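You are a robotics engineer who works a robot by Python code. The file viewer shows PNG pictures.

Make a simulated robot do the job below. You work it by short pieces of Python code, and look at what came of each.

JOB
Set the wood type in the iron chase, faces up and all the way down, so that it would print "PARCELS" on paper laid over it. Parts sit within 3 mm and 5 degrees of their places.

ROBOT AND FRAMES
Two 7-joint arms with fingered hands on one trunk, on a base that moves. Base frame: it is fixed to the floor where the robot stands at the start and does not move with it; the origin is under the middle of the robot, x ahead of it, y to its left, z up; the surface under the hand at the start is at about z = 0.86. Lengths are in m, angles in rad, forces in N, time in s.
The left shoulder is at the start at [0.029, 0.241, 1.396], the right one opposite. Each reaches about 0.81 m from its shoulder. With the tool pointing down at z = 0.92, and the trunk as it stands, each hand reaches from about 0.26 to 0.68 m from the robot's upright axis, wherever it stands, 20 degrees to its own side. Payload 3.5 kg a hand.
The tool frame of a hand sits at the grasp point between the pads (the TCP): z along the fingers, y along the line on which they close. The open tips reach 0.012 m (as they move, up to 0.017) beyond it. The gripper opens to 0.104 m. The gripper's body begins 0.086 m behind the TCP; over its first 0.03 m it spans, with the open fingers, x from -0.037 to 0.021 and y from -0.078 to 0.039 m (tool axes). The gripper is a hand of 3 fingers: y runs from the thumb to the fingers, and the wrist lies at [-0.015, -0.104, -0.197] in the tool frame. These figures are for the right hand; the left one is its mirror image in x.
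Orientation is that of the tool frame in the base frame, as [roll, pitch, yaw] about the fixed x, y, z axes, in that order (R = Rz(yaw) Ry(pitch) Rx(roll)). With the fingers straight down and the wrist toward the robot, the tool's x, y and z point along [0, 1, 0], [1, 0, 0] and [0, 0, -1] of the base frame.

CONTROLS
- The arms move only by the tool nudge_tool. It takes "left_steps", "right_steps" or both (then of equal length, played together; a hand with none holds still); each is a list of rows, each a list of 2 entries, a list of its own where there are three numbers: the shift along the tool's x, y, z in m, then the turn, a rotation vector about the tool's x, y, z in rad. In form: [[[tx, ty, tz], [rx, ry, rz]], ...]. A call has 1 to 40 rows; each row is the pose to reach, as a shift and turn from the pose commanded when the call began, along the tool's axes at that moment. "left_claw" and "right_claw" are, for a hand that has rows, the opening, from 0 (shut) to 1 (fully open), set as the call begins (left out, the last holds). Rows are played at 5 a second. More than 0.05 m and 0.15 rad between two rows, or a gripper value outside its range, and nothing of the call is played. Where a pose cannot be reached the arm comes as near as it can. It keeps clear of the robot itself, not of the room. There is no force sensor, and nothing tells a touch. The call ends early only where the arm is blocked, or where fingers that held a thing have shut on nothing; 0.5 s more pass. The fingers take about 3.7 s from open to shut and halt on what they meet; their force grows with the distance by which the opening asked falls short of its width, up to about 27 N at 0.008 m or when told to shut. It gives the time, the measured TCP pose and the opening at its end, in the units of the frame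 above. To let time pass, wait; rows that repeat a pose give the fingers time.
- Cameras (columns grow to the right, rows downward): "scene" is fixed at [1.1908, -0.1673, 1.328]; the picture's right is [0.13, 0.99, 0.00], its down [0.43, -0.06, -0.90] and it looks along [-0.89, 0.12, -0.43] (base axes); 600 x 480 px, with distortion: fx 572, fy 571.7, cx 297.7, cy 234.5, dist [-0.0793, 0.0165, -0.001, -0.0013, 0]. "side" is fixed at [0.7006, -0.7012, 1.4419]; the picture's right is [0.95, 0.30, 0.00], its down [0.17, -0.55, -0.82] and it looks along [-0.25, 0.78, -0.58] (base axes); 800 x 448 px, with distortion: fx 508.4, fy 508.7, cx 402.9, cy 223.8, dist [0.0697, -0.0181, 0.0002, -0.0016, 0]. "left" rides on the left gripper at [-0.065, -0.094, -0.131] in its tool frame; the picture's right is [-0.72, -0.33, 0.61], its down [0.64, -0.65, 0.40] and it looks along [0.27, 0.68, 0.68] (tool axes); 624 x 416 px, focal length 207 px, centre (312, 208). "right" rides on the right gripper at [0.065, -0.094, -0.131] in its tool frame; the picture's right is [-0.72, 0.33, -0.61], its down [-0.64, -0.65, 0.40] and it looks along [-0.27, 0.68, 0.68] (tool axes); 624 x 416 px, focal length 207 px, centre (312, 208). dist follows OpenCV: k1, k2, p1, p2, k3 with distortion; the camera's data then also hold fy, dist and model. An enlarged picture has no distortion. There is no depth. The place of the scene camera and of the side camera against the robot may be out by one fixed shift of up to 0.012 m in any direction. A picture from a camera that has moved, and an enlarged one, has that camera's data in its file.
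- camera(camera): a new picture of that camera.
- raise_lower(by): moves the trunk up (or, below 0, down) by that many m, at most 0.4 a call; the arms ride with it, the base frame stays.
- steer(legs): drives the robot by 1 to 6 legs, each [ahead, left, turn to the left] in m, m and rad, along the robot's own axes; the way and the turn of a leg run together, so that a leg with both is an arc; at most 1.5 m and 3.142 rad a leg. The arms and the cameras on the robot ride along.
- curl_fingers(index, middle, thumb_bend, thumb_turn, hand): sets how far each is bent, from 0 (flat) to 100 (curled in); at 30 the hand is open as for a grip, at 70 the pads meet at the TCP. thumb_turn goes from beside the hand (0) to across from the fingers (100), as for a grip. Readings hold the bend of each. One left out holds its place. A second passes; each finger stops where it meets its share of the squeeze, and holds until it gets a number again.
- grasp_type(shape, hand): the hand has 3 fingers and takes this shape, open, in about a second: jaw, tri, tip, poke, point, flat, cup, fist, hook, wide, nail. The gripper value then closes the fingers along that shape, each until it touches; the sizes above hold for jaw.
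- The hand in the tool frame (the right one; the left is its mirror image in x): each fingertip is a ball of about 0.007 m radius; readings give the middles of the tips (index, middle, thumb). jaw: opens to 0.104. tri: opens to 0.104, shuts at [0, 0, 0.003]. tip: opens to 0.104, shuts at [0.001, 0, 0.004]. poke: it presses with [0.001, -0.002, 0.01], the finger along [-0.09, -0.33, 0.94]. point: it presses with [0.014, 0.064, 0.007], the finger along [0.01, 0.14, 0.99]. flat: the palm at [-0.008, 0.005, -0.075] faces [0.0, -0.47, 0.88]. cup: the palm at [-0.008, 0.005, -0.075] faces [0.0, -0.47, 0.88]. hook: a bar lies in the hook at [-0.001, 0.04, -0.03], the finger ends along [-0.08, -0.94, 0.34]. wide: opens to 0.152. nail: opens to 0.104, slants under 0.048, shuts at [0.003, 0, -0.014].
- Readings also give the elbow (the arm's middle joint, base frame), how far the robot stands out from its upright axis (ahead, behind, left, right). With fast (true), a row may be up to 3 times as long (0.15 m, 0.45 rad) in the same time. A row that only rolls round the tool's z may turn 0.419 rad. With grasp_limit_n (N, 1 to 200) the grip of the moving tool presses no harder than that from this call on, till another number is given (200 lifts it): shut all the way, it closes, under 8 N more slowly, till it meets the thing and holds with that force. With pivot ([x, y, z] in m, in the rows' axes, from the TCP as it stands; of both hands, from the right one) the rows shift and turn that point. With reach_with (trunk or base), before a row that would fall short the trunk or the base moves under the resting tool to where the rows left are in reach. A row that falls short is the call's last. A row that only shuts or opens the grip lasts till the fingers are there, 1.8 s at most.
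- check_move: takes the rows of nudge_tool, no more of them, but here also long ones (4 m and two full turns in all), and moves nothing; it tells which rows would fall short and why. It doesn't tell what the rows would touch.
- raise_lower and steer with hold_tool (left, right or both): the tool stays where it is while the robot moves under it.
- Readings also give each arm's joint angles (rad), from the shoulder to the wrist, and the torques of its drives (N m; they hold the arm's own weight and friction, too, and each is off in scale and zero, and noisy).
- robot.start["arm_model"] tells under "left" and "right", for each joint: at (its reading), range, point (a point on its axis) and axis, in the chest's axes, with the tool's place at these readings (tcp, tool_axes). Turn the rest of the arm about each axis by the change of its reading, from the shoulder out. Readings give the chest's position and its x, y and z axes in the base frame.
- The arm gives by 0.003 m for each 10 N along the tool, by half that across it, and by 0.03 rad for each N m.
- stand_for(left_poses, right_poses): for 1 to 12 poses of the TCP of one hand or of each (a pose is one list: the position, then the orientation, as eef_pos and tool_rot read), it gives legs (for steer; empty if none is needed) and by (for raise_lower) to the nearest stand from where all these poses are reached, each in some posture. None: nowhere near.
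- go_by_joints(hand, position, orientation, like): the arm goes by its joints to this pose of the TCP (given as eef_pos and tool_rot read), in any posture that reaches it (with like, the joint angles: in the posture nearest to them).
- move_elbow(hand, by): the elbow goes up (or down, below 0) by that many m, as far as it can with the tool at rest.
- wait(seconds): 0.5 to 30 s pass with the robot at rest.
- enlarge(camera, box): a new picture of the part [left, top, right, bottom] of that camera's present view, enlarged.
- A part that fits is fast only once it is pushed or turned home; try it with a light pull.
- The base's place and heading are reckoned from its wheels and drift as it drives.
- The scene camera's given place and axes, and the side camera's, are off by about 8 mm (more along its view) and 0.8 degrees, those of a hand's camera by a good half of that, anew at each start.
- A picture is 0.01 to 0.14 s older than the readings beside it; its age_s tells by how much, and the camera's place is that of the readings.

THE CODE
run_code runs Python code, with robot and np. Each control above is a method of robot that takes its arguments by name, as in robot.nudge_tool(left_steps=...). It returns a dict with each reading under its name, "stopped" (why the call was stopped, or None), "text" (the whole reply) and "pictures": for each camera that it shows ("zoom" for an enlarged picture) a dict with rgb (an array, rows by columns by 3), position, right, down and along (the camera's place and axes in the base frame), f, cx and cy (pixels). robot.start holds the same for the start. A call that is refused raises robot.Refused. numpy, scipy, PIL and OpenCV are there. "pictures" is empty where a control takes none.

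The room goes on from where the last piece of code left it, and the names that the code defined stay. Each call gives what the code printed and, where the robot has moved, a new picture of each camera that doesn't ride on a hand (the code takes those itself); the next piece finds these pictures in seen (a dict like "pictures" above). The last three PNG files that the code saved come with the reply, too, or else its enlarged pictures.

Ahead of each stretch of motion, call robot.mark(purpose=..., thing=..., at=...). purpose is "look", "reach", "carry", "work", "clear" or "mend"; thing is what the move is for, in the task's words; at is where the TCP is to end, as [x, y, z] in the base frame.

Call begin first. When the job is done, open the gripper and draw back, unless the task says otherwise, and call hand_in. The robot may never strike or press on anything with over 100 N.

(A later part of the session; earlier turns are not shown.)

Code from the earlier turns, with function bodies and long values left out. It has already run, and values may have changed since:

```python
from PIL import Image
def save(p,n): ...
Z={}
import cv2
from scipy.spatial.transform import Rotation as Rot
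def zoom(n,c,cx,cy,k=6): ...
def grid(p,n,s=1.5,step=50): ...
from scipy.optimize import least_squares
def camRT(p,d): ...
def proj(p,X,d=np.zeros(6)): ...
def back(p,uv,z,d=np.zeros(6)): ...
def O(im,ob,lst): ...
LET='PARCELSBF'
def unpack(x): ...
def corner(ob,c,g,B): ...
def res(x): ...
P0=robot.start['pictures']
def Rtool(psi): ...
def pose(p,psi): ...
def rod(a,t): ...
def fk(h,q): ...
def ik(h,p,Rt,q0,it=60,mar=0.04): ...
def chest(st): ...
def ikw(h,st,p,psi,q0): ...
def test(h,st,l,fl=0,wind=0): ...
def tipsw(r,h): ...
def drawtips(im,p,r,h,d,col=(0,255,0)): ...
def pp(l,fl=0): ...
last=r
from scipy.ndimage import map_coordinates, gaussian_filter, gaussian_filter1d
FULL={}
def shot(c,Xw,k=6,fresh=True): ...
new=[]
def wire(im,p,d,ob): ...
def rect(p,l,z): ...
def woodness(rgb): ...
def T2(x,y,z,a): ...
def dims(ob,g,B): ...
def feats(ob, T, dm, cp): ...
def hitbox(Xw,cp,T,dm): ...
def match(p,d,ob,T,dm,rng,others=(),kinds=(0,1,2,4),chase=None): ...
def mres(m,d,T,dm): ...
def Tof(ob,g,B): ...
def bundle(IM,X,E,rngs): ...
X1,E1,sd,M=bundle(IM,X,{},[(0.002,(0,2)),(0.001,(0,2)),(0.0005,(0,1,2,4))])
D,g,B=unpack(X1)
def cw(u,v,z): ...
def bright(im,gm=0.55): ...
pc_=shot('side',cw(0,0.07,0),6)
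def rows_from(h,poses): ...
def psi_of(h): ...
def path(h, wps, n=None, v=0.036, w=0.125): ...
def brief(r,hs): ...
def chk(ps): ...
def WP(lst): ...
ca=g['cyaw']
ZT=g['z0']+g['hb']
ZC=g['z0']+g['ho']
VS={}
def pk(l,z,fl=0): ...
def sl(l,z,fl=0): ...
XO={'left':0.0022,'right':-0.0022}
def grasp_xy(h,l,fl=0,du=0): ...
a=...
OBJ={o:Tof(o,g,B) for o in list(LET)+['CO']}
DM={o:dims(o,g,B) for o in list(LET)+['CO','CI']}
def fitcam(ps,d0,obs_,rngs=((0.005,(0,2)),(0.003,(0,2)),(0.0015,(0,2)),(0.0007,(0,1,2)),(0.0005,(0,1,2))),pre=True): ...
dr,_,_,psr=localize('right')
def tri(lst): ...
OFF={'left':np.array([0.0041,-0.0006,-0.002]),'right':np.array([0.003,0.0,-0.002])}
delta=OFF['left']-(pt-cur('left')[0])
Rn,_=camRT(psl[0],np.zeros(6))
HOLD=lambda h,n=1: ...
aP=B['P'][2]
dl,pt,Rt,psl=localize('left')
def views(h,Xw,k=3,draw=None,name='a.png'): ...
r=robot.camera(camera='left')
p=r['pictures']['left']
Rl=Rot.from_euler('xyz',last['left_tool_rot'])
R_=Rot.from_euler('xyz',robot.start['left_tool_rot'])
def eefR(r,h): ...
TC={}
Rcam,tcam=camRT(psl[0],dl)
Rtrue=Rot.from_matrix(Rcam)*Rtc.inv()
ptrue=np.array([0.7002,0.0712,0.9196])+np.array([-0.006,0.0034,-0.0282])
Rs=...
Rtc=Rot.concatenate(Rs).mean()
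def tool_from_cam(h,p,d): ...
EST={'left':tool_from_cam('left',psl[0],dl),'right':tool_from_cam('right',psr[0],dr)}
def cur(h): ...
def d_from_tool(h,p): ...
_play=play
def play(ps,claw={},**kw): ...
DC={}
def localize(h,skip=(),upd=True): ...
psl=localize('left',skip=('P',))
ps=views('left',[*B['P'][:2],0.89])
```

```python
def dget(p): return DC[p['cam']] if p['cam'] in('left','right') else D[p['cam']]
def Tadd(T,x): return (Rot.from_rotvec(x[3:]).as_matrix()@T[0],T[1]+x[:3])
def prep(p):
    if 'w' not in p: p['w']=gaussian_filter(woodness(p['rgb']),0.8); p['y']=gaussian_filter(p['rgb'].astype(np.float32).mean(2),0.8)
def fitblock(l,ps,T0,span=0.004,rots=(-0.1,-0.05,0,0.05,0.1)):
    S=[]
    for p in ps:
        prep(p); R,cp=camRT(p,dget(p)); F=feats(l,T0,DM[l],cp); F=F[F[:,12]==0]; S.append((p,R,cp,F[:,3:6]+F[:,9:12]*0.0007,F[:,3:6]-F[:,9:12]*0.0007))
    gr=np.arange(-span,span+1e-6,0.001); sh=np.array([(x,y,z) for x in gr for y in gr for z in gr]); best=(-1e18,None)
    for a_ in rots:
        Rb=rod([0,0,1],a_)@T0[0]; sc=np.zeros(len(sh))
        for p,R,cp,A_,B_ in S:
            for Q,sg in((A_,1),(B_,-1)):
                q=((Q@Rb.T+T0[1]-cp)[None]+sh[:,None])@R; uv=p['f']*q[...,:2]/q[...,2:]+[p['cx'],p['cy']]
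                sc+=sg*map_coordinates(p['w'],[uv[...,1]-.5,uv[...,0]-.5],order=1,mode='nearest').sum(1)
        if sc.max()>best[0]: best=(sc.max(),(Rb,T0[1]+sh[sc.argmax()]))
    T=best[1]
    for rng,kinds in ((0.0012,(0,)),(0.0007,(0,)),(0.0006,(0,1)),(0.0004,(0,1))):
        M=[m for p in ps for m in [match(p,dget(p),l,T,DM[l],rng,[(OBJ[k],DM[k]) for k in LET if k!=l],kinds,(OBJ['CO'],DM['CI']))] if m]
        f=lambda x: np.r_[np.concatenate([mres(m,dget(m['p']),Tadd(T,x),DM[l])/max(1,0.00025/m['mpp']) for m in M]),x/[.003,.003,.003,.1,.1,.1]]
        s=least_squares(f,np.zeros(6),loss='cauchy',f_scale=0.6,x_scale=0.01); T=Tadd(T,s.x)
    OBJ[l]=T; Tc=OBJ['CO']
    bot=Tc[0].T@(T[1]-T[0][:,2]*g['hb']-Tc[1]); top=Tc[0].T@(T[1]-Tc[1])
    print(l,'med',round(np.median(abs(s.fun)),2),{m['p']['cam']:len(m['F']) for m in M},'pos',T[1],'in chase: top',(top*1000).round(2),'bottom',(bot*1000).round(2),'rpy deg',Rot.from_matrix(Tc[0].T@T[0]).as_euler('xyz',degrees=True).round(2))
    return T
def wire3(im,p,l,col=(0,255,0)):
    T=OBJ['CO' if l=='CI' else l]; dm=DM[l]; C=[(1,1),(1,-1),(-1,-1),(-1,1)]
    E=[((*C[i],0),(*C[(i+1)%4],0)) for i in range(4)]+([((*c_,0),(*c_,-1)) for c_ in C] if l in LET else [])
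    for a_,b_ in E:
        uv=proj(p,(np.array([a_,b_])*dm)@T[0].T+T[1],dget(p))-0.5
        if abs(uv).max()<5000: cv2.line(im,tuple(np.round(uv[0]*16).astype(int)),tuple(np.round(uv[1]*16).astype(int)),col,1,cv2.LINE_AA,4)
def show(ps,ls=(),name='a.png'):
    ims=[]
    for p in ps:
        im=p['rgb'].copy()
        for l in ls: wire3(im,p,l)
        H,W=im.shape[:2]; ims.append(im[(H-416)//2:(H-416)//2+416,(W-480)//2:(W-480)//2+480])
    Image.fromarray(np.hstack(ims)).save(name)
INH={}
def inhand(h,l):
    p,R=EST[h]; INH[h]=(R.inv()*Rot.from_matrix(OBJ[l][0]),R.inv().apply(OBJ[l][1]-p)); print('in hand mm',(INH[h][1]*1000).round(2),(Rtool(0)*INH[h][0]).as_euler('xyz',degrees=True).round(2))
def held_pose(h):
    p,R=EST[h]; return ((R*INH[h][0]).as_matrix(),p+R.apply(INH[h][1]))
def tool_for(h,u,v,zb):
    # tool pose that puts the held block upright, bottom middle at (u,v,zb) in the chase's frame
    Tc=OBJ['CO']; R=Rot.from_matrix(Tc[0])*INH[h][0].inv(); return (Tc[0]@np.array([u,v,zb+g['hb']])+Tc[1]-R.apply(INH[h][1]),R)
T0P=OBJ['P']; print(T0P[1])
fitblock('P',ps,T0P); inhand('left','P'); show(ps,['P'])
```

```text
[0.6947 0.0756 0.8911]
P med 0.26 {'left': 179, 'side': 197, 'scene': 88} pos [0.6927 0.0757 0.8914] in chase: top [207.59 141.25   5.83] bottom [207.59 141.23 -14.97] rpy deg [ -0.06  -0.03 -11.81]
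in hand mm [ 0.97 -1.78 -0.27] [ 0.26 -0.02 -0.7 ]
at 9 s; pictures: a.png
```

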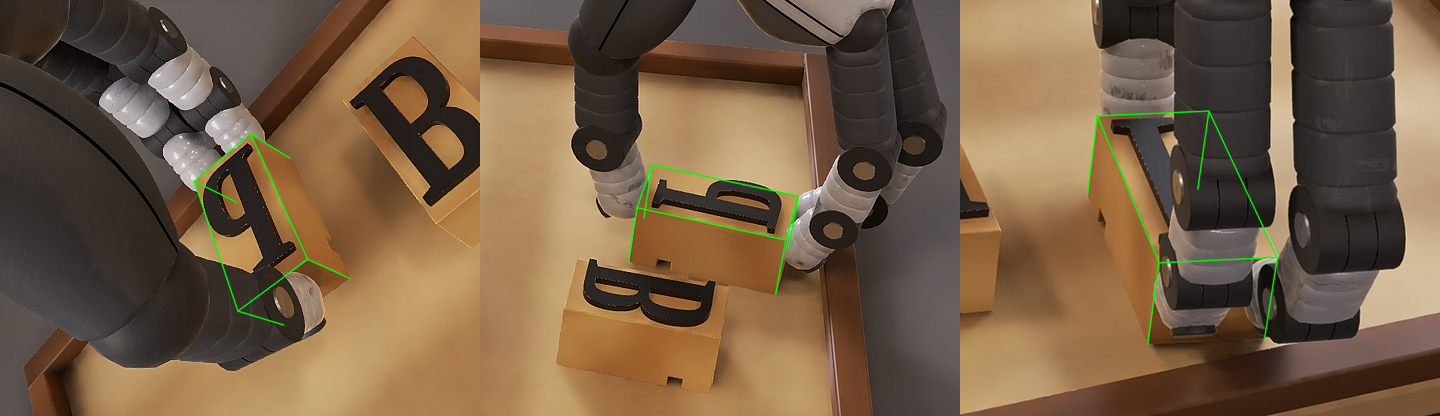

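```python
def head(R,near):
    y=R.as_matrix()[:,1]; return near+(np.arctan2(y[1],y[0])-near+np.pi)%(2*np.pi)-np.pi
def arc(h,goal,near,zc,up=0.028,down=0.012,n=None,via=None,**kw):
    p0,R0=EST[h]; a0=psi_of(h); p1,R1=goal; a1=head(R1,near); A=np.r_[p0,a0]; Bq=np.r_[p1,a1]
    dist=np.linalg.norm((p1-p0)[:2]); f=min(0.3,0.035/max(dist,1e-3))
    w=[]
    if up>0: w.append(A+[0,0,up,0])
    if via is None:
        for t in (f,1-f):
            q=A*(1-t)+Bq*t; q[2]=zc; w.append(q)
    else: w+=[np.array(x) for x in via]
    if down>0: w.append(Bq+[0,0,down,0])
    w.append(Bq)
    P=path(h,w,n=n,**kw); tilt=(R1*Rtool(a1).inv()).as_rotvec(); N=len(P)
    return [(p,Rot.from_rotvec(tilt*(i+1)/N)*R) for i,(p,R) in enumerate(P)]
def meas(h,l,draw=True):
    localize(h,skip=(l,)); T0=held_pose(h); ps=[shot(h,T0[1]-[0,0,0.006],3,False),shot('side',T0[1]-[0,0,0.006],6),shot('scene',T0[1]-[0,0,0.006],6)]
    fitblock(l,ps,T0,0.003); inhand(h,l); show(ps,[l,'CI'] if draw else []); return ps
def fl3(p): return [round(float(x),4) for x in p]
goal=tool_for('left',0,VS['P']+0.0012,0.005)
pl=arc('left',goal,ca,0.94,v=0.03)
r=robot.check_move(left_steps=rows_from('left',pl)); print(len(pl),r['text'][:200])
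if r['text'].startswith('every row'):
    robot.mark(purpose='carry',thing='wood type P',at=fl3(tool_for('left',0,VS['P'],-0.009)[0]-OFF['left']))
    play({'left':pl}); ps=meas('left','P')
```

```text
14 every row is in reach
left fingertips at the last pose, as now bent (base frame): [[0.539, -0.167, 0.908], [0.537, -0.15, 0.908], [0.484, -0.169, 0.909]]
t 12.4 stopped None
left [0.5126, -0.164, 0.9116] [3.141, -0.002, 1.718] open 0.04 tips [[-0.0063, 0.0258, 0.0048], [0.0108, 0.0257, 0.0039], [0.0, -0.0287, 0.003]] q [1.33, -0.202, -1.616, 1.693, 0.595, -1.852, 1.827] elb [0.443, 0.1112, 1.0975]
left med 0.25 {'R': 207, 'C': 205, 'L': 184, 'S': 178, 'F': 28, 'CO': 28} true [ 0.5161 -0.1654  0.9103] true-aim mm [-1.13 -0.58 -0.83] rot [ 0.0072 -0.0002  0.0011] true-read [ 3.5 -1.4 -1.3]
P med 0.25 {'left': 181, 'side': 186, 'scene': 56} pos [ 0.5139 -0.1649  0.9104] in chase: top [ -1.52 -73.48  24.83] bottom [ -1.44 -73.49   4.02] rpy deg [-0.01 -0.22  0.13]
in hand mm [ 0.79 -2.11 -0.11] [-0.16 -0.18 -0.63]
at 12 s; pictures: scene, side, a.png
```

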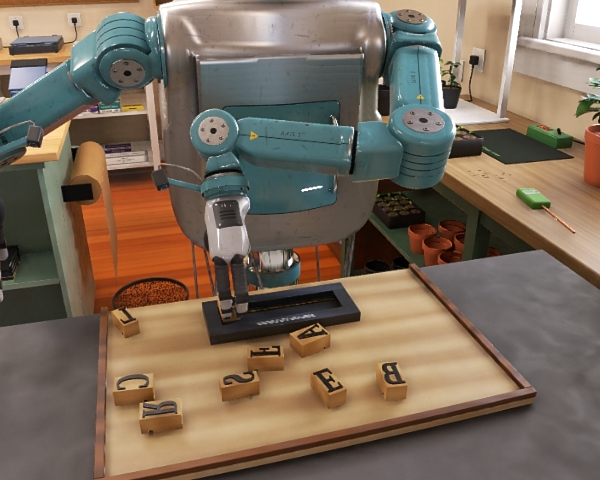

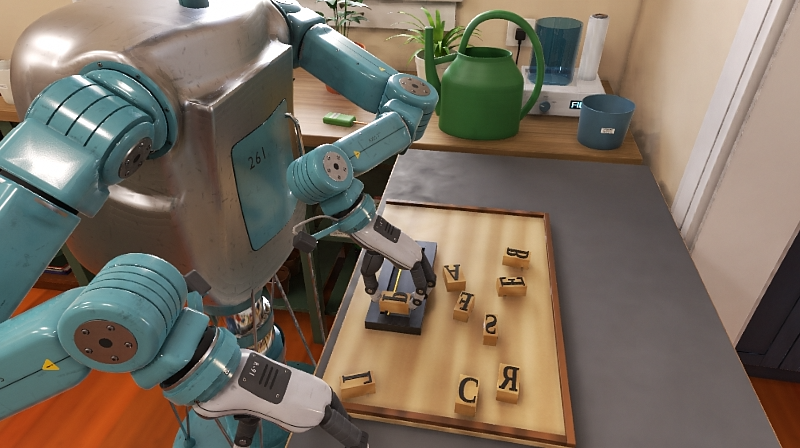

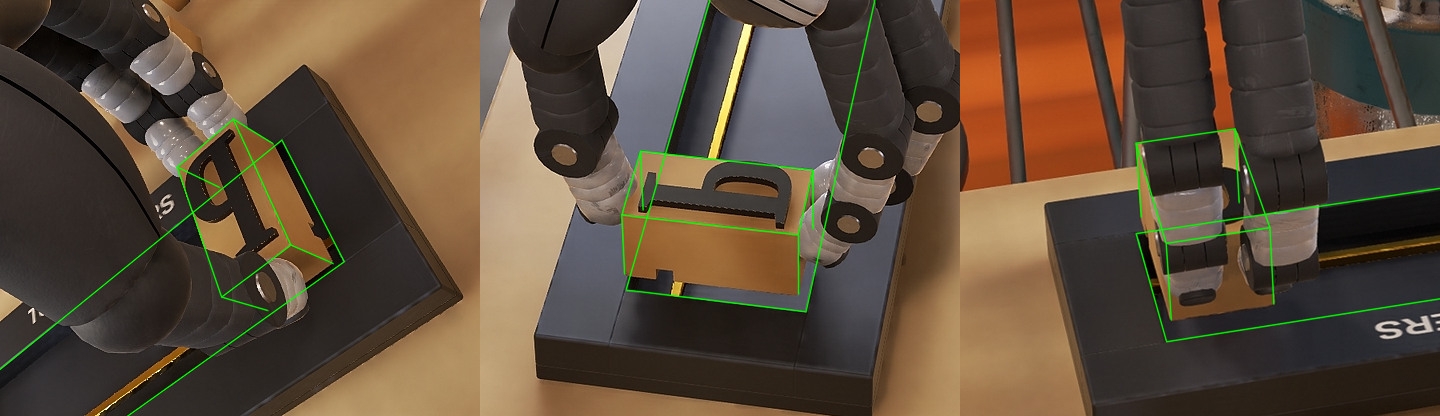

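```python
v_=VS['P']+0.0006
play({'left':[tool_for('left',0,v_,0.0025),tool_for('left',0,v_,0.0008)]}); ps=meas('left','P')
```

```text
t 13.0 stopped None
left [0.514, -0.1637, 0.9068] [-3.141, -0.002, 1.716] open 0.04 tips [[-0.0063, 0.0258, 0.0048], [0.0108, 0.0257, 0.0039], [0.0, -0.0287, 0.003]] q [1.325, -0.199, -1.621, 1.689, 0.59, -1.841, 1.826] elb [0.4431, 0.1119, 1.0938]
left med 0.23 {'R': 204, 'C': 205, 'L': 184, 'S': 177, 'F': 22, 'CO': 22} true [ 0.5176 -0.1648  0.9063] true-aim mm [-0.03  0.38 -0.72] rot [-0.0011 -0.0033  0.001 ] true-read [ 3.6 -1.1 -0.5]
P med 0.26 {'left': 185, 'side': 188, 'scene': 56} pos [ 0.5155 -0.1642  0.9065] in chase: top [  0.07 -73.01  20.99] bottom [  0.11 -72.97   0.19] rpy deg [ 0.09 -0.11  0.17]
in hand mm [ 0.87 -2.05 -0.23] [ 0.02 -0.11 -0.52]
at 13 s; pictures: scene, side, a.png
```

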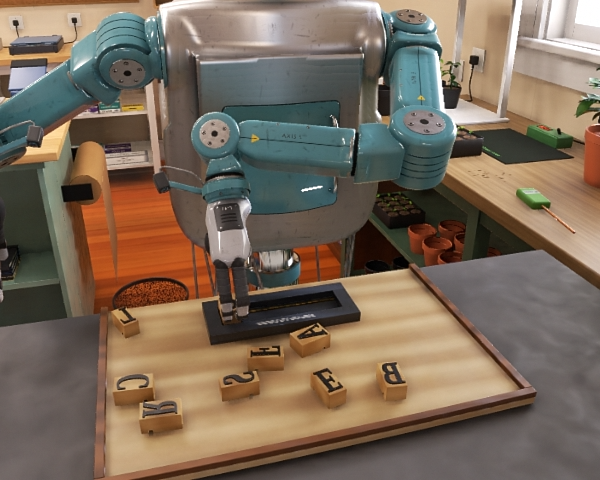

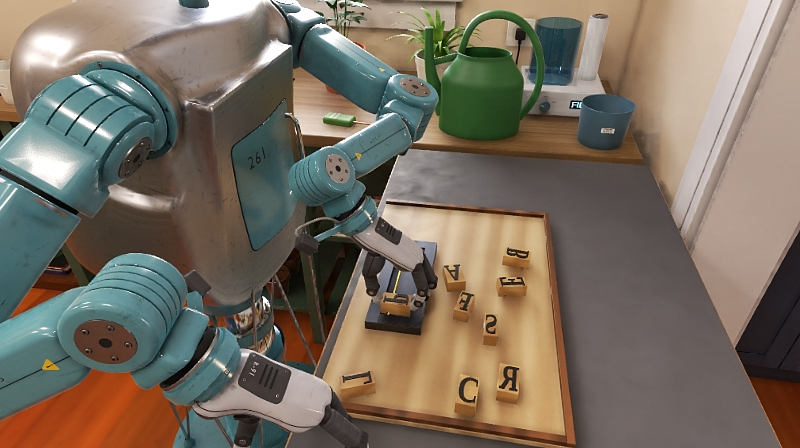

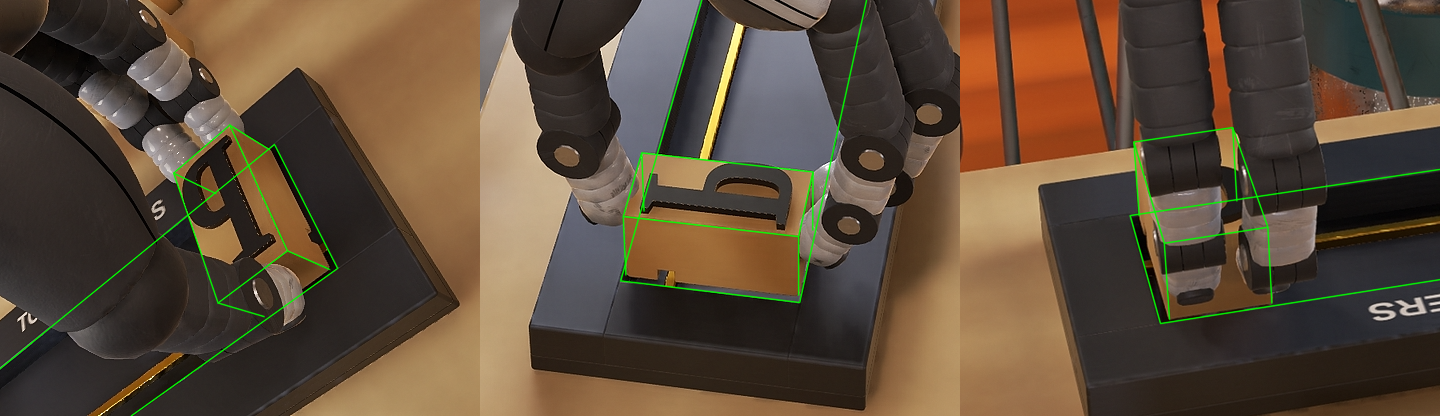

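```python
v_=VS['P']
play({'left':[tool_for('left',0,v_+0.0008,-0.003),tool_for('left',0,v_+0.0002,-0.006),tool_for('left',0,v_-0.0002,-0.0078)]}); ps=meas('left','P',False)
```

```text
t 14.0 stopped None
left [0.5145, -0.1652, 0.8998] [-3.138, 0.005, 1.712] open 0.0401 tips [[-0.0063, 0.0258, 0.0048], [0.0108, 0.0257, 0.0039], [0.0, -0.0287, 0.003]] q [1.312, -0.197, -1.634, 1.679, 0.576, -1.822, 1.826] elb [0.4403, 0.1143, 1.0914]
left med 0.24 {'R': 204, 'C': 204, 'L': 187, 'S': 170, 'F': 13, 'CO': 22} true [ 0.5176 -0.1664  0.8988] true-aim mm [-0.16 -0.29  0.47] rot [-0.0024 -0.0005 -0.0008] true-read [ 3.1 -1.2 -1. ]
P med 0.25 {'left': 181, 'side': 186, 'scene': 49} pos [ 0.5156 -0.1656  0.8989] in chase: top [ -0.   -74.42  13.3 ] bottom [ -0.06 -74.31  -7.5 ] rpy deg [0.3  0.16 0.17]
in hand mm [ 0.99 -1.86 -0.07] [ 0.46  0.05 -0.3 ]
at 14 s; pictures: scene, side, a.png
```

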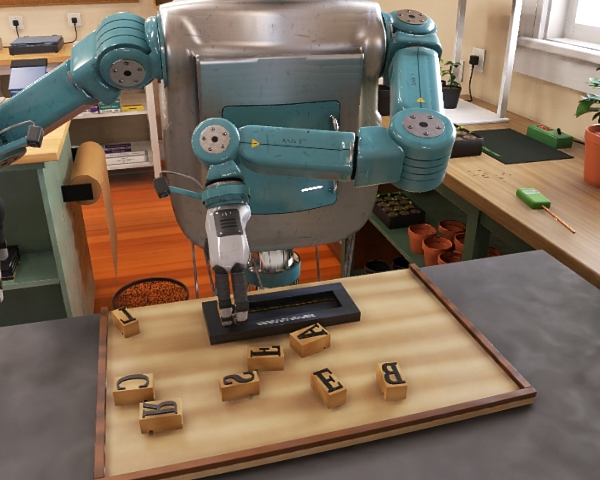

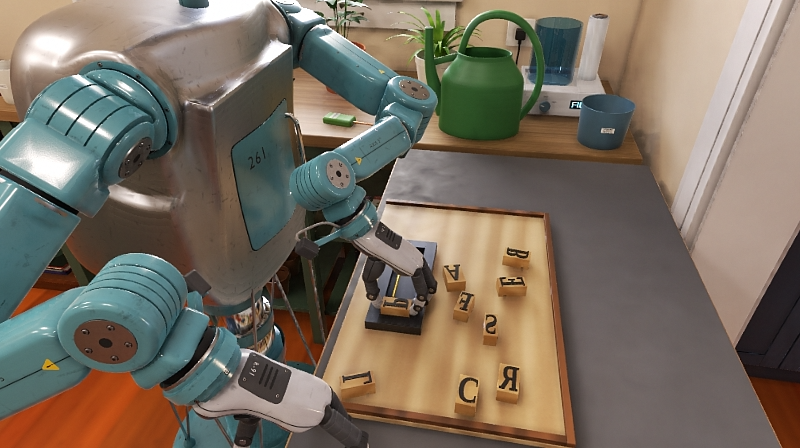

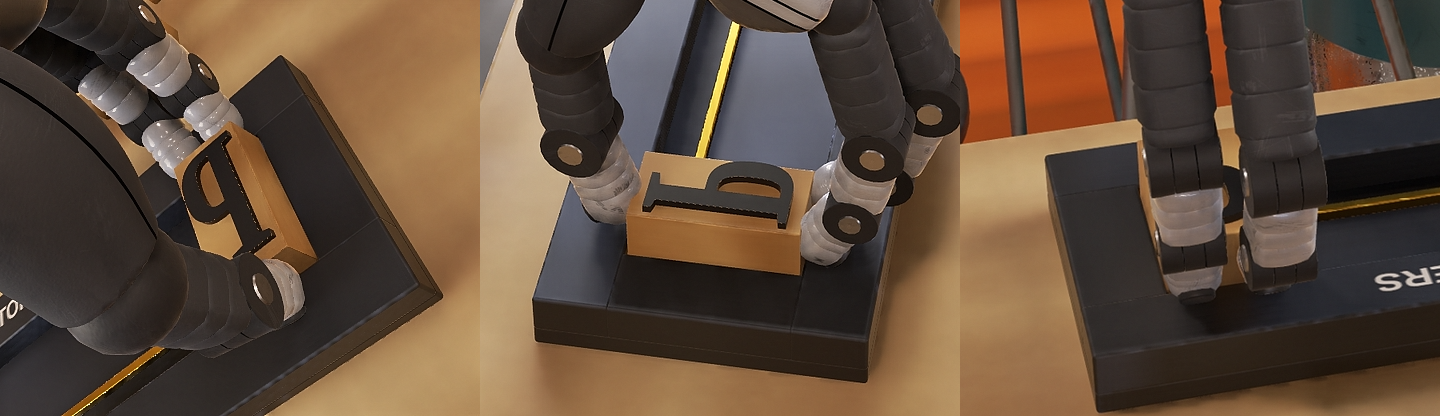

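```python
def release(h,l,claw):
    robot.mark(purpose='clear',thing='wood type '+l,at=fl3(EST[h][0]-OFF[h]+[0,0,0.025]))
    play({h:HOLD(h,1)},{h:claw}); localize(h,skip=(l,))
    Tc=OBJ['CO']; t=OBJ[l][1].copy(); t[2]=ZC+0.0105
    ps=[shot(h,t,3,False),shot('side',t,6),shot('scene',t,6)]
    fitblock(l,ps,(Tc[0],t),0.003); show(ps); return ps
ps=release('left','P',0.52)
```

```text
t 15.1 stopped None
left [0.5144, -0.1652, 0.9] [-3.138, 0.005, 1.712] open 0.0526 tips [[-0.006, 0.0338, 0.0037], [0.0109, 0.0332, 0.0045], [-0.0001, -0.0346, 0.0028]] q [1.312, -0.197, -1.634, 1.679, 0.576, -1.822, 1.826] elb [0.4403, 0.1143, 1.0914]
left med 0.23 {'R': 204, 'C': 203, 'L': 189, 'S': 164, 'F': 26, 'CO': 23} true [ 0.5175 -0.1663  0.899 ] true-aim mm [-0.07  0.01  0.24] rot [-0.0001 -0.     -0.0004] true-read [ 3.1 -1.1 -1. ]
P med 0.22 {'left': 192, 'side': 187, 'scene': 56} pos [ 0.5158 -0.1657  0.8971] in chase: top [  0.18 -74.5   11.58] bottom [  0.19 -74.28  -9.22] rpy deg [ 0.63 -0.02 -0.25]
at 15 s; pictures: scene, side, a.png
```

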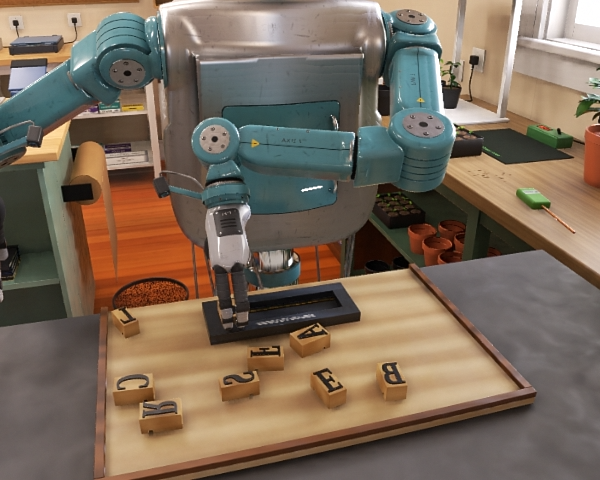

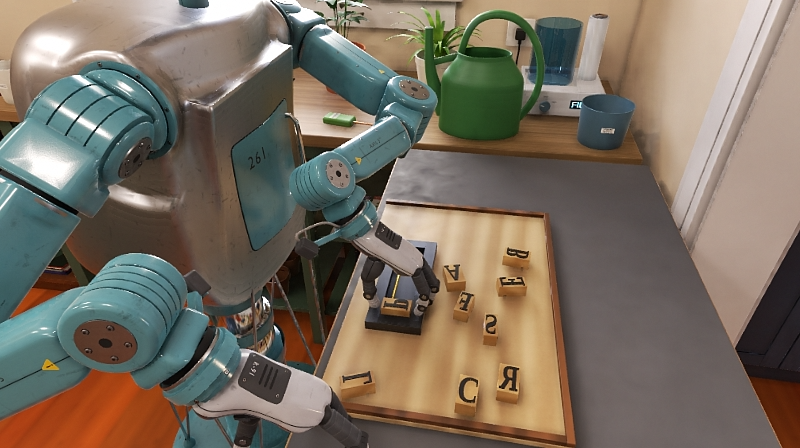

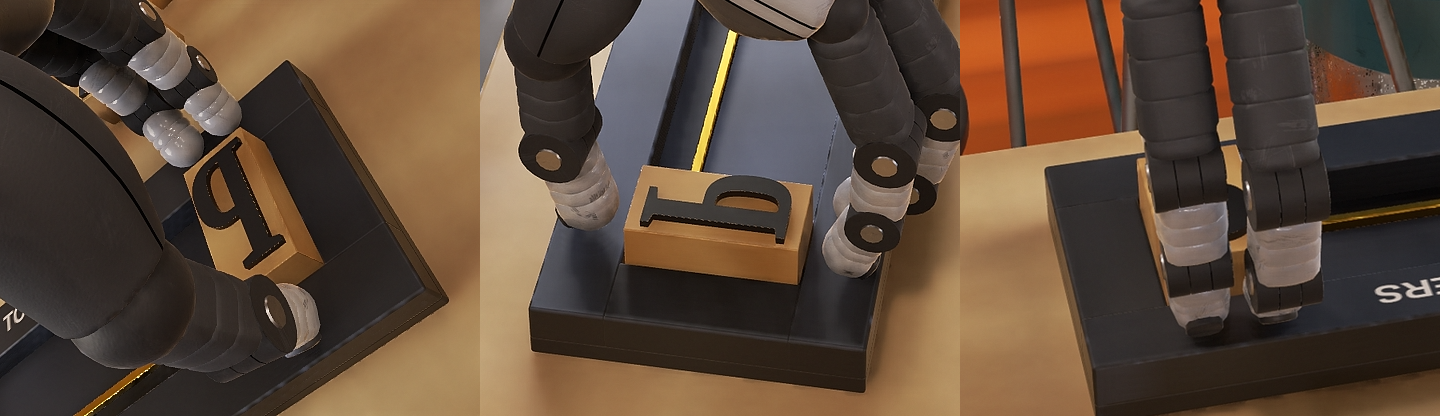

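```python
def onplane(p,uv,d,axis,val):
    R,t=camRT(p,d); Tc=OBJ['CO']; o=Tc[0].T@(t-Tc[1]); v=Tc[0].T@R@np.array([(uv[0]-p['cx'])/p['f'],(uv[1]-p['cy'])/p['f'],1]); return (o+v*(val-o[axis])/v[axis])*1000
for nm,uv in [('top corner',(373,252)),('floor corner',(372,348)),('rib top',(515,331)),('floor right',(900,393)),('top right',(972,310))]:
    print(nm,onplane(pc_,(240+uv[0]/4,120+uv[1]/4),D['side'],1,0.0868))
p=shot('scene',cw(-0.01,0.06,-0.005),6)
im=bright(p['rgb'],0.45); im=cv2.resize(im,None,fx=2,fy=2,interpolation=cv2.INTER_CUBIC)
for z,col in [(-0.0092,(0,255,0)),(-0.0115,(255,0,0))]:
    for q in [(-0.0232,0.02),(-0.0232,0.05),(-0.0232,0.08),(0,0.0868),(-0.005,0.0868)]:
        uv=proj(p,cw(*q,z),D['scene'])[0]*2; cv2.circle(im,(int(uv[0]),int(uv[1])),2,col,-1)
Image.fromarray(im[200:700]).save('a.png')
```

```text
top corner [-22.9061  86.8     -0.5265]
floor corner [-23.0603  86.8     -9.809 ]
rib top [-11.9743  86.8     -6.7437]
floor right [17.6574 86.8    -8.9264]
top right [22.9926 86.8    -0.2644]
at 15 s; pictures: a.png
```

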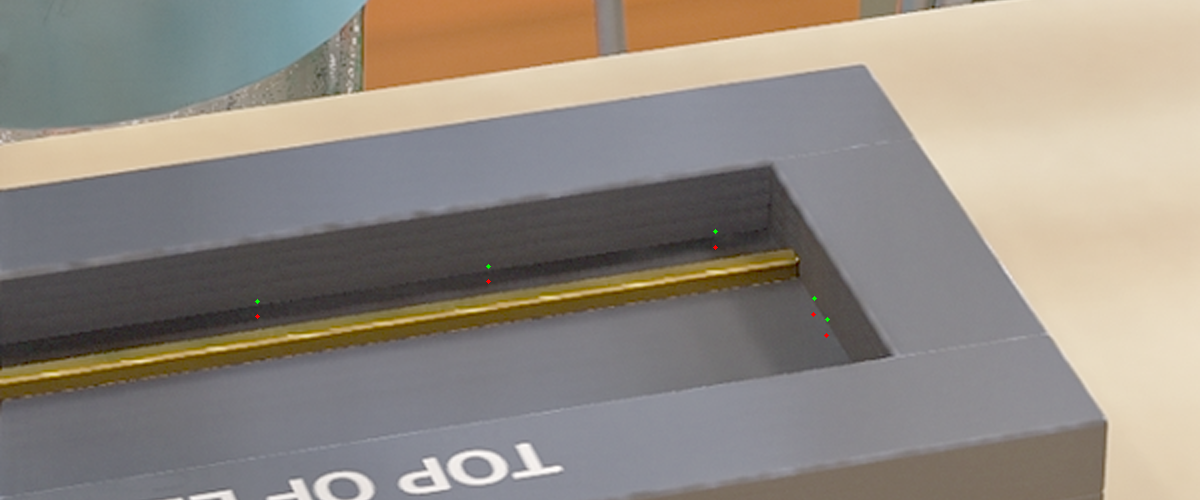

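```python
def tool_pick(h,l,fl,z,du=0.0,xo=None):
    T=OBJ[l]; a=np.arctan2(T[0][1,0],T[0][0,0])+fl; R=Rtool(a); Rm=R.as_matrix()
    p=T[1]-Rm[:,0]*(XO[h] if xo is None else xo)+Rm[:,1]*du; p[2]=ZT+z
    return (p,R),a
def chk(ps):
    r=robot.check_move(**{h+'_steps':rows_from(h,p) for h,p in ps.items()}); print(r['text'].split('\n')[0][:500]); return r['text'].startswith('every row')
mid=[0.62,-0.28,0.95,1.1]
chk({'right':WP([mid,pk('A',0.93,np.pi),pk('A',0.892,np.pi),pk('A',0.93,np.pi),sl('A',0.93,np.pi),sl('A',0.899,np.pi)]),'left':WP([[0.58,0.17,0.98,0]]*6)})
chk({'right':WP([mid,pk('A',0.93,np.pi),sl('A',0.93,np.pi),pk('R',0.93),pk('R',0.892),pk('R',0.93),sl('R',0.93),sl('R',0.899),sl('R',0.93),pk('C',0.93),pk('C',0.892),pk('C',0.93),sl('C',0.93),sl('C',0.899)]),'left':WP([[0.58,0.17,0.98,0]]*14)})
goal,aA=tool_pick('right','A',np.pi,0.026,0.001)
pr=path('right',[[0.60,-0.36,0.965,0.75],[0.615,-0.2,0.95,1.5],[*(goal[0]+[0.003,-0.01,0.014]),aA-0.03],[*goal[0],aA]])
p0=EST['left'][0]
pl=path('left',[[*(p0+[0,0,0.028]),psi_of('left')],[p0[0]+0.02,p0[1]+0.05,0.955,0.12],[0.60,0.17,0.975,0.0]],n=len(pr)-3); pl+=pl[-1:]*3
print(len(pr)); chk({'left':pl,'right':pr})
for (a_,_),(b_,_) in zip(pl,pr): print(a_,b_)
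```

```text
every row is in reach
every row is in reach
17
every row is in reach
[ 0.5175 -0.1663  0.9112] [ 0.5216 -0.4544  0.9729]
[ 0.5177 -0.166   0.9296] [ 0.5389 -0.4402  0.9718]
[ 0.5278 -0.1423  0.9475] [ 0.5631 -0.4183  0.97  ]
[ 0.5394 -0.1103  0.956 ] [ 0.583  -0.3957  0.9681]
[ 0.5479 -0.0819  0.9601] [ 0.5963 -0.3724  0.9661]
[ 0.5562 -0.0531  0.9637] [ 0.6021 -0.3485  0.964 ]
[ 0.5641 -0.0236  0.9668] [ 0.606  -0.3243  0.9619]
[0.5716 0.0066 0.9693] [ 0.6093 -0.2996  0.9598]
[0.5787 0.0376 0.9714] [ 0.6119 -0.2741  0.9575]
[0.5851 0.0693 0.973 ] [ 0.6138 -0.2476  0.955 ]
[0.5909 0.1019 0.9741] [ 0.6148 -0.2198  0.9522]
[0.5958 0.1355 0.9748] [ 0.6146 -0.1901  0.949 ]
[0.5987 0.1584 0.975 ] [ 0.6084 -0.1548  0.946 ]
[0.6   0.17  0.975] [ 0.5983 -0.1176  0.942 ]
[0.6   0.17  0.975] [ 0.588  -0.0844  0.9357]
[0.6   0.17  0.975] [ 0.5829 -0.0674  0.9279]
[0.6   0.17  0.975] [ 0.581  -0.061   0.9171]
at 15 s; pictures: scene, side
```

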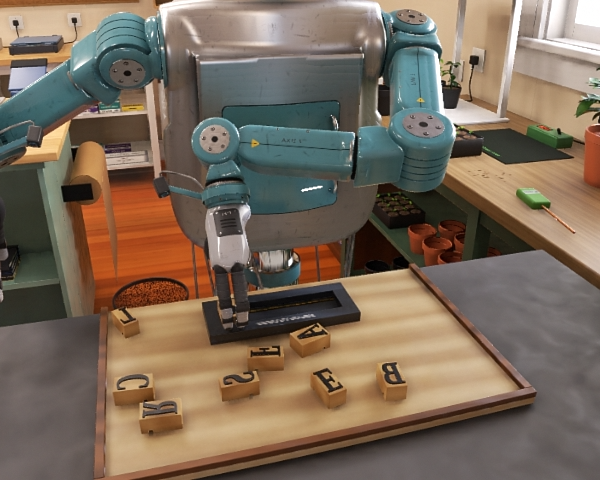

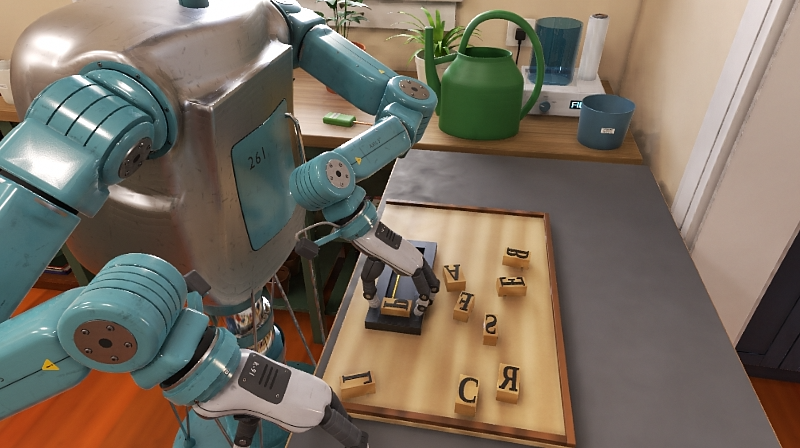

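```python
robot.mark(purpose='reach',thing='wood type A',at=fl3(tool_pick('right','A',np.pi,0.0)[0][0]-OFF['right']))
play({'left':pl,'right':pr},{'right':0.52})
psr=localize('right')
def tips_est(h): return EST[h][1].apply(np.array(last[h+'_fingertips']))+EST[h][0]
def circ(h):
    def f(im,p):
        T=tips_est(h); uv=proj(p,T,dget(p)); R,t=camRT(p,dget(p))
        for u,Xw,rr in zip(uv,T,(0.007,0.007,0.008)): cv2.circle(im,(int(u[0]),int(u[1])),int(rr*p['f']/((Xw-t)@R[:,2])),(0,255,0),1)
    return f
psl=localize('left')
Xw=EST['right'][0]-[0,0,0.008]
q=[shot('right',Xw,3,False),shot('side',Xw,6),shot('scene',Xw,6),shot('left',Xw,4,False)]
ims=[]
for p in q:
    im=p['rgb'].copy(); circ('right')(im,p); ims.append(im)
Image.fromarray(np.vstack([ims[0],ims[3]])).save('a.png'); Image.fromarray(ims[1]).save('b.png'); Image.fromarray(ims[2]).save('c.png')
```

```text
t 19.0 stopped None
left [0.5966, 0.1708, 0.9746] [-3.141, 0.006, 1.574] open 0.053 tips [[-0.006, 0.0338, 0.0037], [0.0109, 0.0332, 0.0045], [-0.0001, -0.0346, 0.0028]] q [1.524, 0.946, -1.48, 2.142, 0.871, -1.299, 1.178] elb [0.3382, 0.421, 1.1716]
right [0.5786, -0.0569, 0.9145] [-3.137, -0.006, -2.721] open 0.0526 tips [[0.0063, 0.0339, 0.0044], [-0.011, 0.0338, 0.0043], [0.0001, -0.0351, 0.0034]] q [1.03, 0.305, -0.86, 1.515, 1.412, -1.562, -0.951] elb [0.46, -0.3507, 1.0391]
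right med 0.25 {'P': 209, 'A': 370, 'F': 206, 'CO': 118} true [ 0.582  -0.0572  0.9134] true-aim mm [ 1.01  3.84 -3.67] rot [-0.005   0.0026  0.0004] true-read [ 3.4 -0.3 -1.1]
left med 0.21 {'A': 29, 'E': 211, 'S': 10, 'B': 303, 'CO': 8} true [0.6026 0.1706 0.9736] true-aim mm [ 2.61  0.6  -1.35] rot [-0.0046 -0.0005  0.0034] true-read [ 6.  -0.2 -1. ]
at 19 s; pictures: scene, side, a.png, b.png, c.png
```

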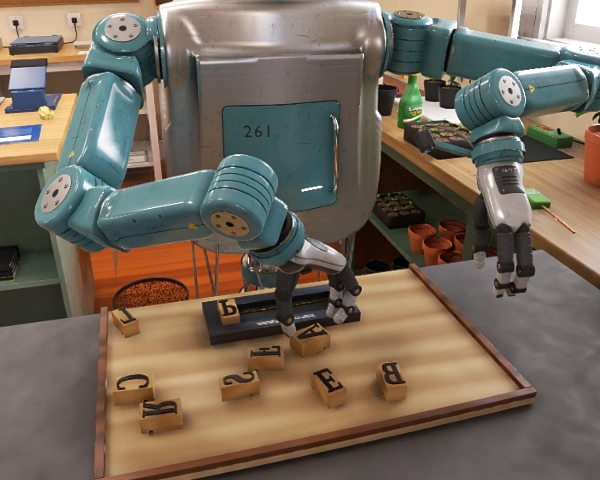

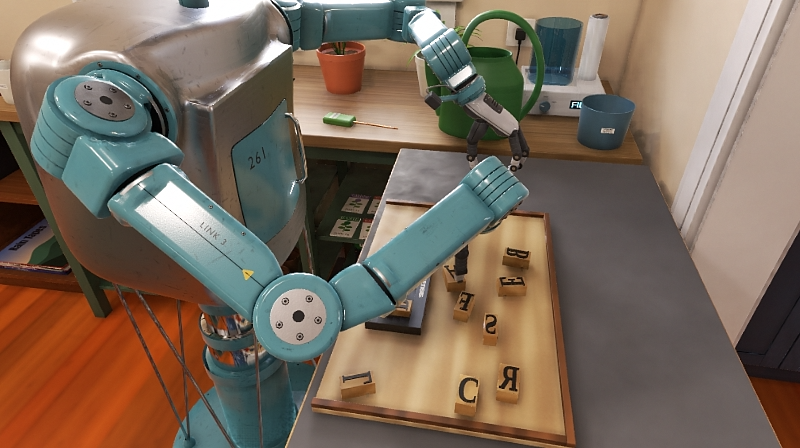

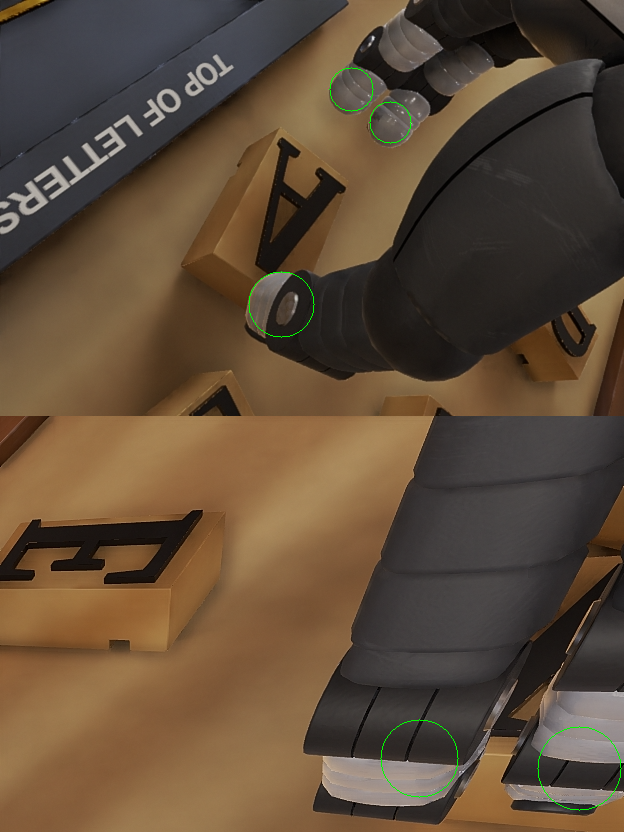

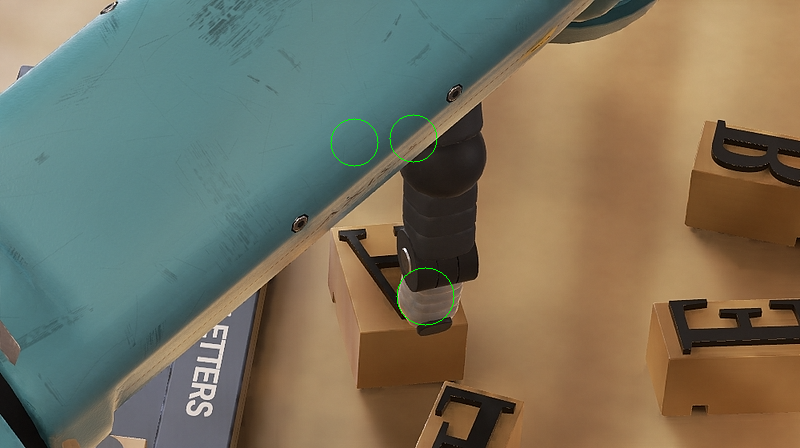

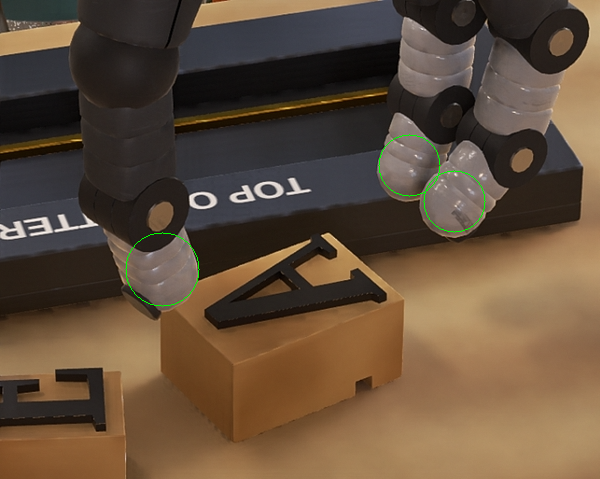

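```python
tr=[tri([(q[2],(408,171),D['scene']),(q[0],(350,95),DC['right'])]),tri([(q[2],(454,207),D['scene']),(q[0],(388,127),DC['right'])]),tri([(q[2],(162,276),D['scene']),(q[1],(428,302),D['side'])])]
dd=np.array([t[0] for t in tr])-tips_est('right'); print(dd*1000,[t[1] for t in tr])
dm_=dd.mean(0); TC['right']=(TC['right'][0],TC['right'][1]-EST['right'][1].inv().apply(dm_)); EST['right']=(EST['right'][0]+dm_,EST['right'][1]); print(TC['right'][1])
def blend(h,goal,ts,lat=None):
    p0,R0=EST[h]; p1,R1=goal; rv=(R1*R0.inv()).as_rotvec(); out=[]
    for i,t in enumerate(ts):
        s_=lat[i] if lat else t; p=p0+(p1-p0)*s_; p[2]=p0[2]+(p1[2]-p0[2])*t; out.append((p,Rot.from_rotvec(rv*s_)*R0))
    return out
def tips_in(h,l): print('tips in',l,'mm',(((tips_est(h)-OBJ[l][1])@OBJ[l][0])*1000).round(1).tolist())
assert np.linalg.norm(dm_)<0.003
goal,aA=tool_pick('right','A',np.pi,0.0003,0.0012)
play({'right':blend('right',goal,[0.2,0.55,0.85,1],[0.9,1,1,1])})
psr=localize('right'); tips_in('right','A')
ps=views('right',OBJ['A'][1])
```

```text
[[ 1.1411 -0.6283 -0.9875]
 [ 0.7317 -0.3404 -1.1237]
 [ 0.7993 -0.362  -1.3398]] [[np.float64(0.22), np.float64(0.22)], [np.float64(0.34), np.float64(0.34)], [np.float64(0.2), np.float64(0.2)]]
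[ 0.0689 -0.0909 -0.1344]
t 20.1 stopped None
right [0.5759, -0.0616, 0.8947] [3.138, 0.0, -2.722] open 0.0526 tips [[0.0063, 0.0339, 0.0044], [-0.011, 0.0338, 0.0043], [0.0001, -0.0351, 0.0034]] q [0.988, 0.319, -0.866, 1.513, 1.398, -1.529, -0.988] elb [0.4536, -0.3536, 1.0279]
right med 0.23 {'P': 205, 'A': 285, 'F': 182, 'CO': 79} true [ 0.5801 -0.0615  0.8923] true-aim mm [-0.78 -0.68  0.95] rot [ 0.0036  0.002  -0.0004] true-read [ 4.2  0.1 -2.4]
tips in A mm [[-34.8, -9.5, -3.0], [-34.7, 7.8, -2.9], [34.2, -3.3, -2.3]]
at 20 s; pictures: scene, side, a.png
```

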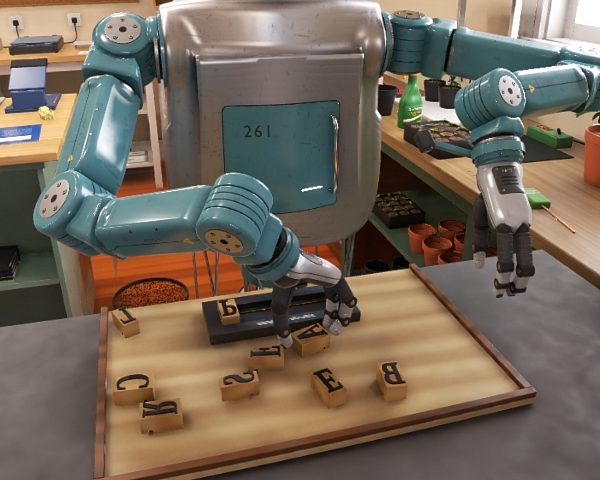

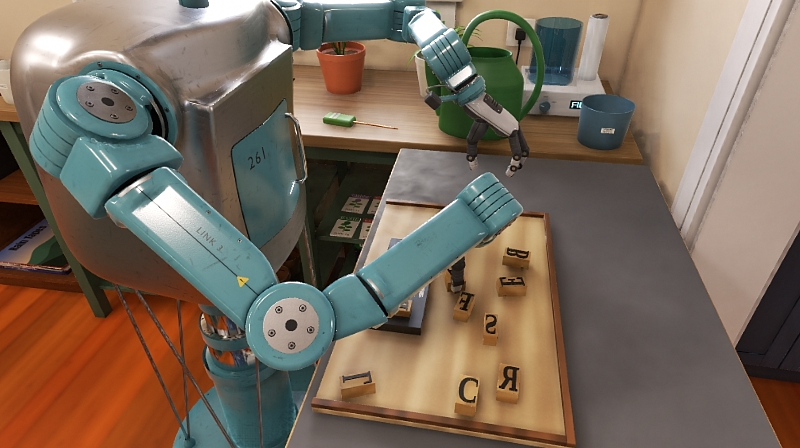

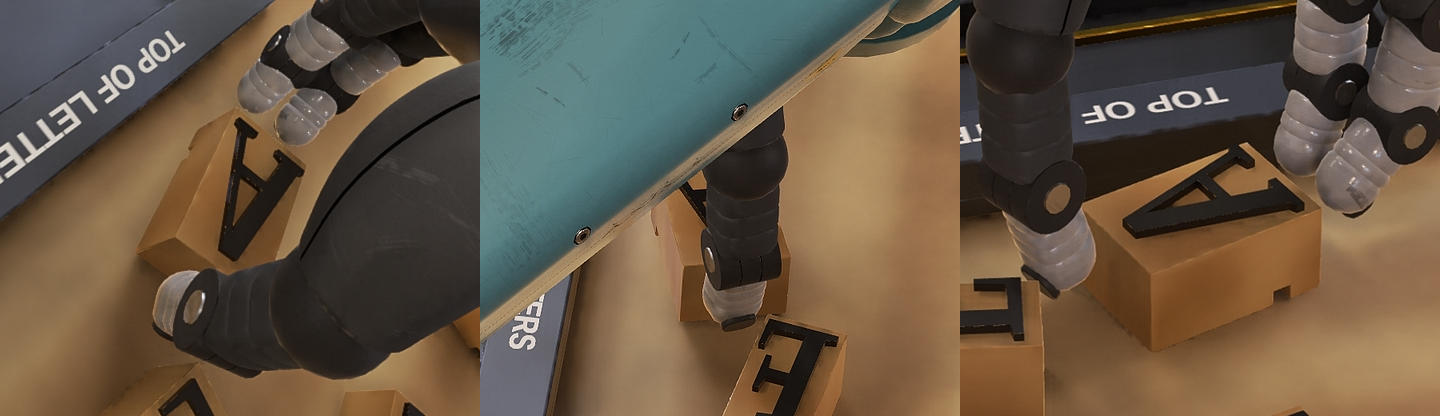

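```python
def grab(h,l,goal):
    play({h:[goal,goal]},{h:0.0},grasp_limit_n=9)
    localize(h,skip=(l,)); t=OBJ[l][1]; ps=[shot(h,t,3,False),shot('side',t,6),shot('scene',t,6)]
    fitblock(l,ps,OBJ[l]); inhand(h,l); tips_in(h,l); show(ps,[l]); return ps
ps=grab('right','A',tool_pick('right','A',np.pi,0.0,0.0008,xo=-0.0026)[0])
```

```text
t 21.0 stopped None
right [0.5777, -0.0613, 0.8941] [-3.14, 0.008, -2.722] open 0.0421 tips [[0.0056, 0.0269, 0.0045], [-0.0112, 0.0275, 0.0043], [0.0009, -0.0304, 0.0036]] q [0.988, 0.321, -0.869, 1.517, 1.391, -1.525, -0.991] elb [0.4552, -0.3552, 1.0276]
right med 0.22 {'P': 201, 'F': 174, 'CO': 75} true [ 0.5812 -0.0616  0.8913] true-aim mm [ 0.47 -0.22  0.26] rot [ 0.0024 -0.0072 -0.0002] true-read [ 3.5 -0.3 -2.8]
A med 0.22 {'right': 201, 'side': 75, 'scene': 210} pos [ 0.5841 -0.0625  0.8911] in chase: top [81.65 18.7   5.56] bottom [ 81.67  18.78 -15.24] rpy deg [  0.1    0.2  -73.57]
in hand mm [-2.35 -2.04  0.25] [  -0.33    0.24 -179.97]
tips in A mm [[-28.9, -7.9, -4.4], [-29.5, 8.9, -4.1], [28.4, -3.2, -3.2]]
at 21 s; pictures: scene, side, a.png
```

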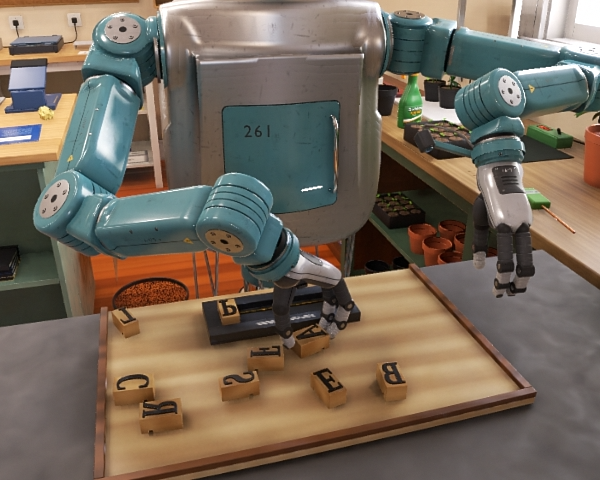

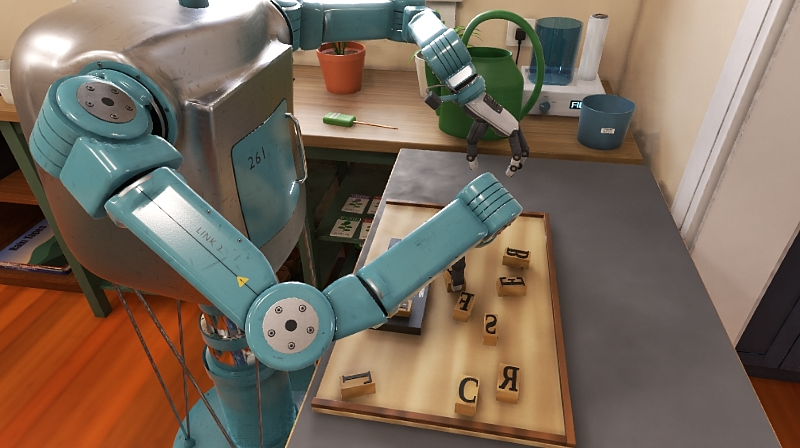

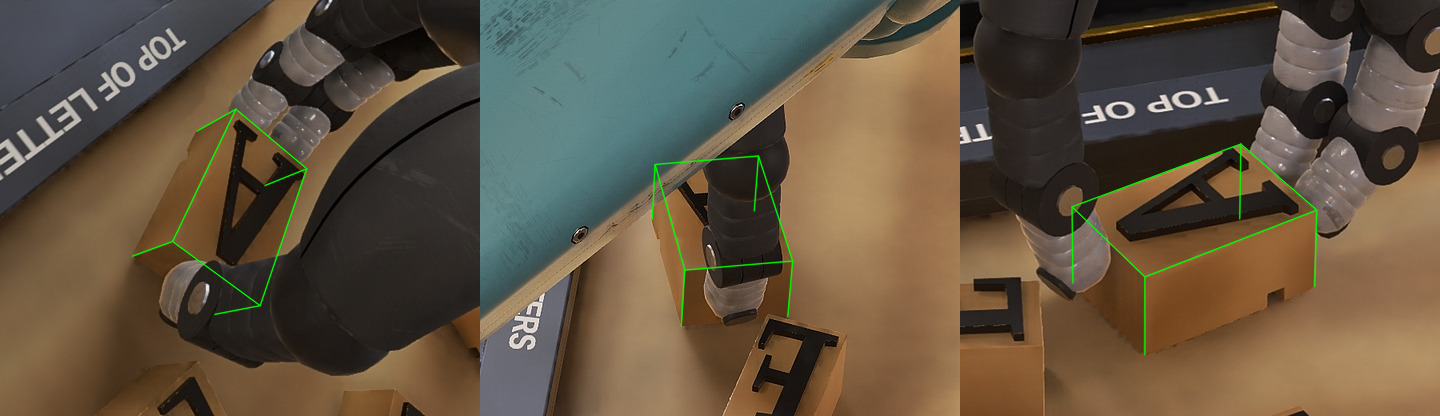

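```python
def vof(l): Tc=OBJ['CO']; return (Tc[0].T@(OBJ[l][1]-OBJ[l][0][:,2]*0.008-Tc[1]))[1]
def vnext(l,gap=0.0003):
    k='PARCELS'['PARCELS'.index(l)-1]; return vof(k)+DM[k][1]+DM[l][1]+gap
def carry(h,l,near,zc=0.935,side=0.005,zb=0.005,other=None,**kw):
    goal=tool_for(h,0,vnext(l)+side,zb); P={h:arc(h,goal,near,zc,v=0.03,**kw)}
    print(len(P[h]))
    if chk(P):
        robot.mark(purpose='carry',thing='wood type '+l,at=fl3(tool_for(h,0,vnext(l),-0.008)[0]-OFF[h]))
        play(P); return meas(h,l)
OFF['right']=np.array([0.0038,-0.0002,-0.0024])
ps=carry('right','A',ca+np.pi,zc=0.93,up=0.024,down=0.012)
```

```text
15
every row is in reach
t 24.4 stopped None
right [0.5041, -0.1355, 0.915] [-3.141, 0.008, -1.44] open 0.0401 tips [[0.0056, 0.0269, 0.0045], [-0.0112, 0.0275, 0.0043], [0.0004, -0.0277, 0.0028]] q [1.438, 0.396, -1.515, 1.58, 1.929, -1.782, -1.946] elb [0.4974, -0.3652, 1.1321]
right med 0.24 {'P': 427, 'L': 184, 'F': 51, 'CO': 36} true [ 0.5077 -0.1365  0.9123] true-aim mm [-1.94 -0.16  0.74] rot [ 0.0023  0.0043 -0.0009] true-read [ 3.6 -1.  -2.7]
A med 0.31 {'right': 204, 'side': 150, 'scene': 98} pos [ 0.5081 -0.1342  0.9125] in chase: top [ -3.27 -42.24  26.98] bottom [ -3.39 -42.23   6.18] rpy deg [0.03 0.32 0.17]
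in hand mm [-2.25 -0.71 -0.2 ] [  -0.46    0.34 -179.75]
at 24 s; pictures: scene, side, a.png
```

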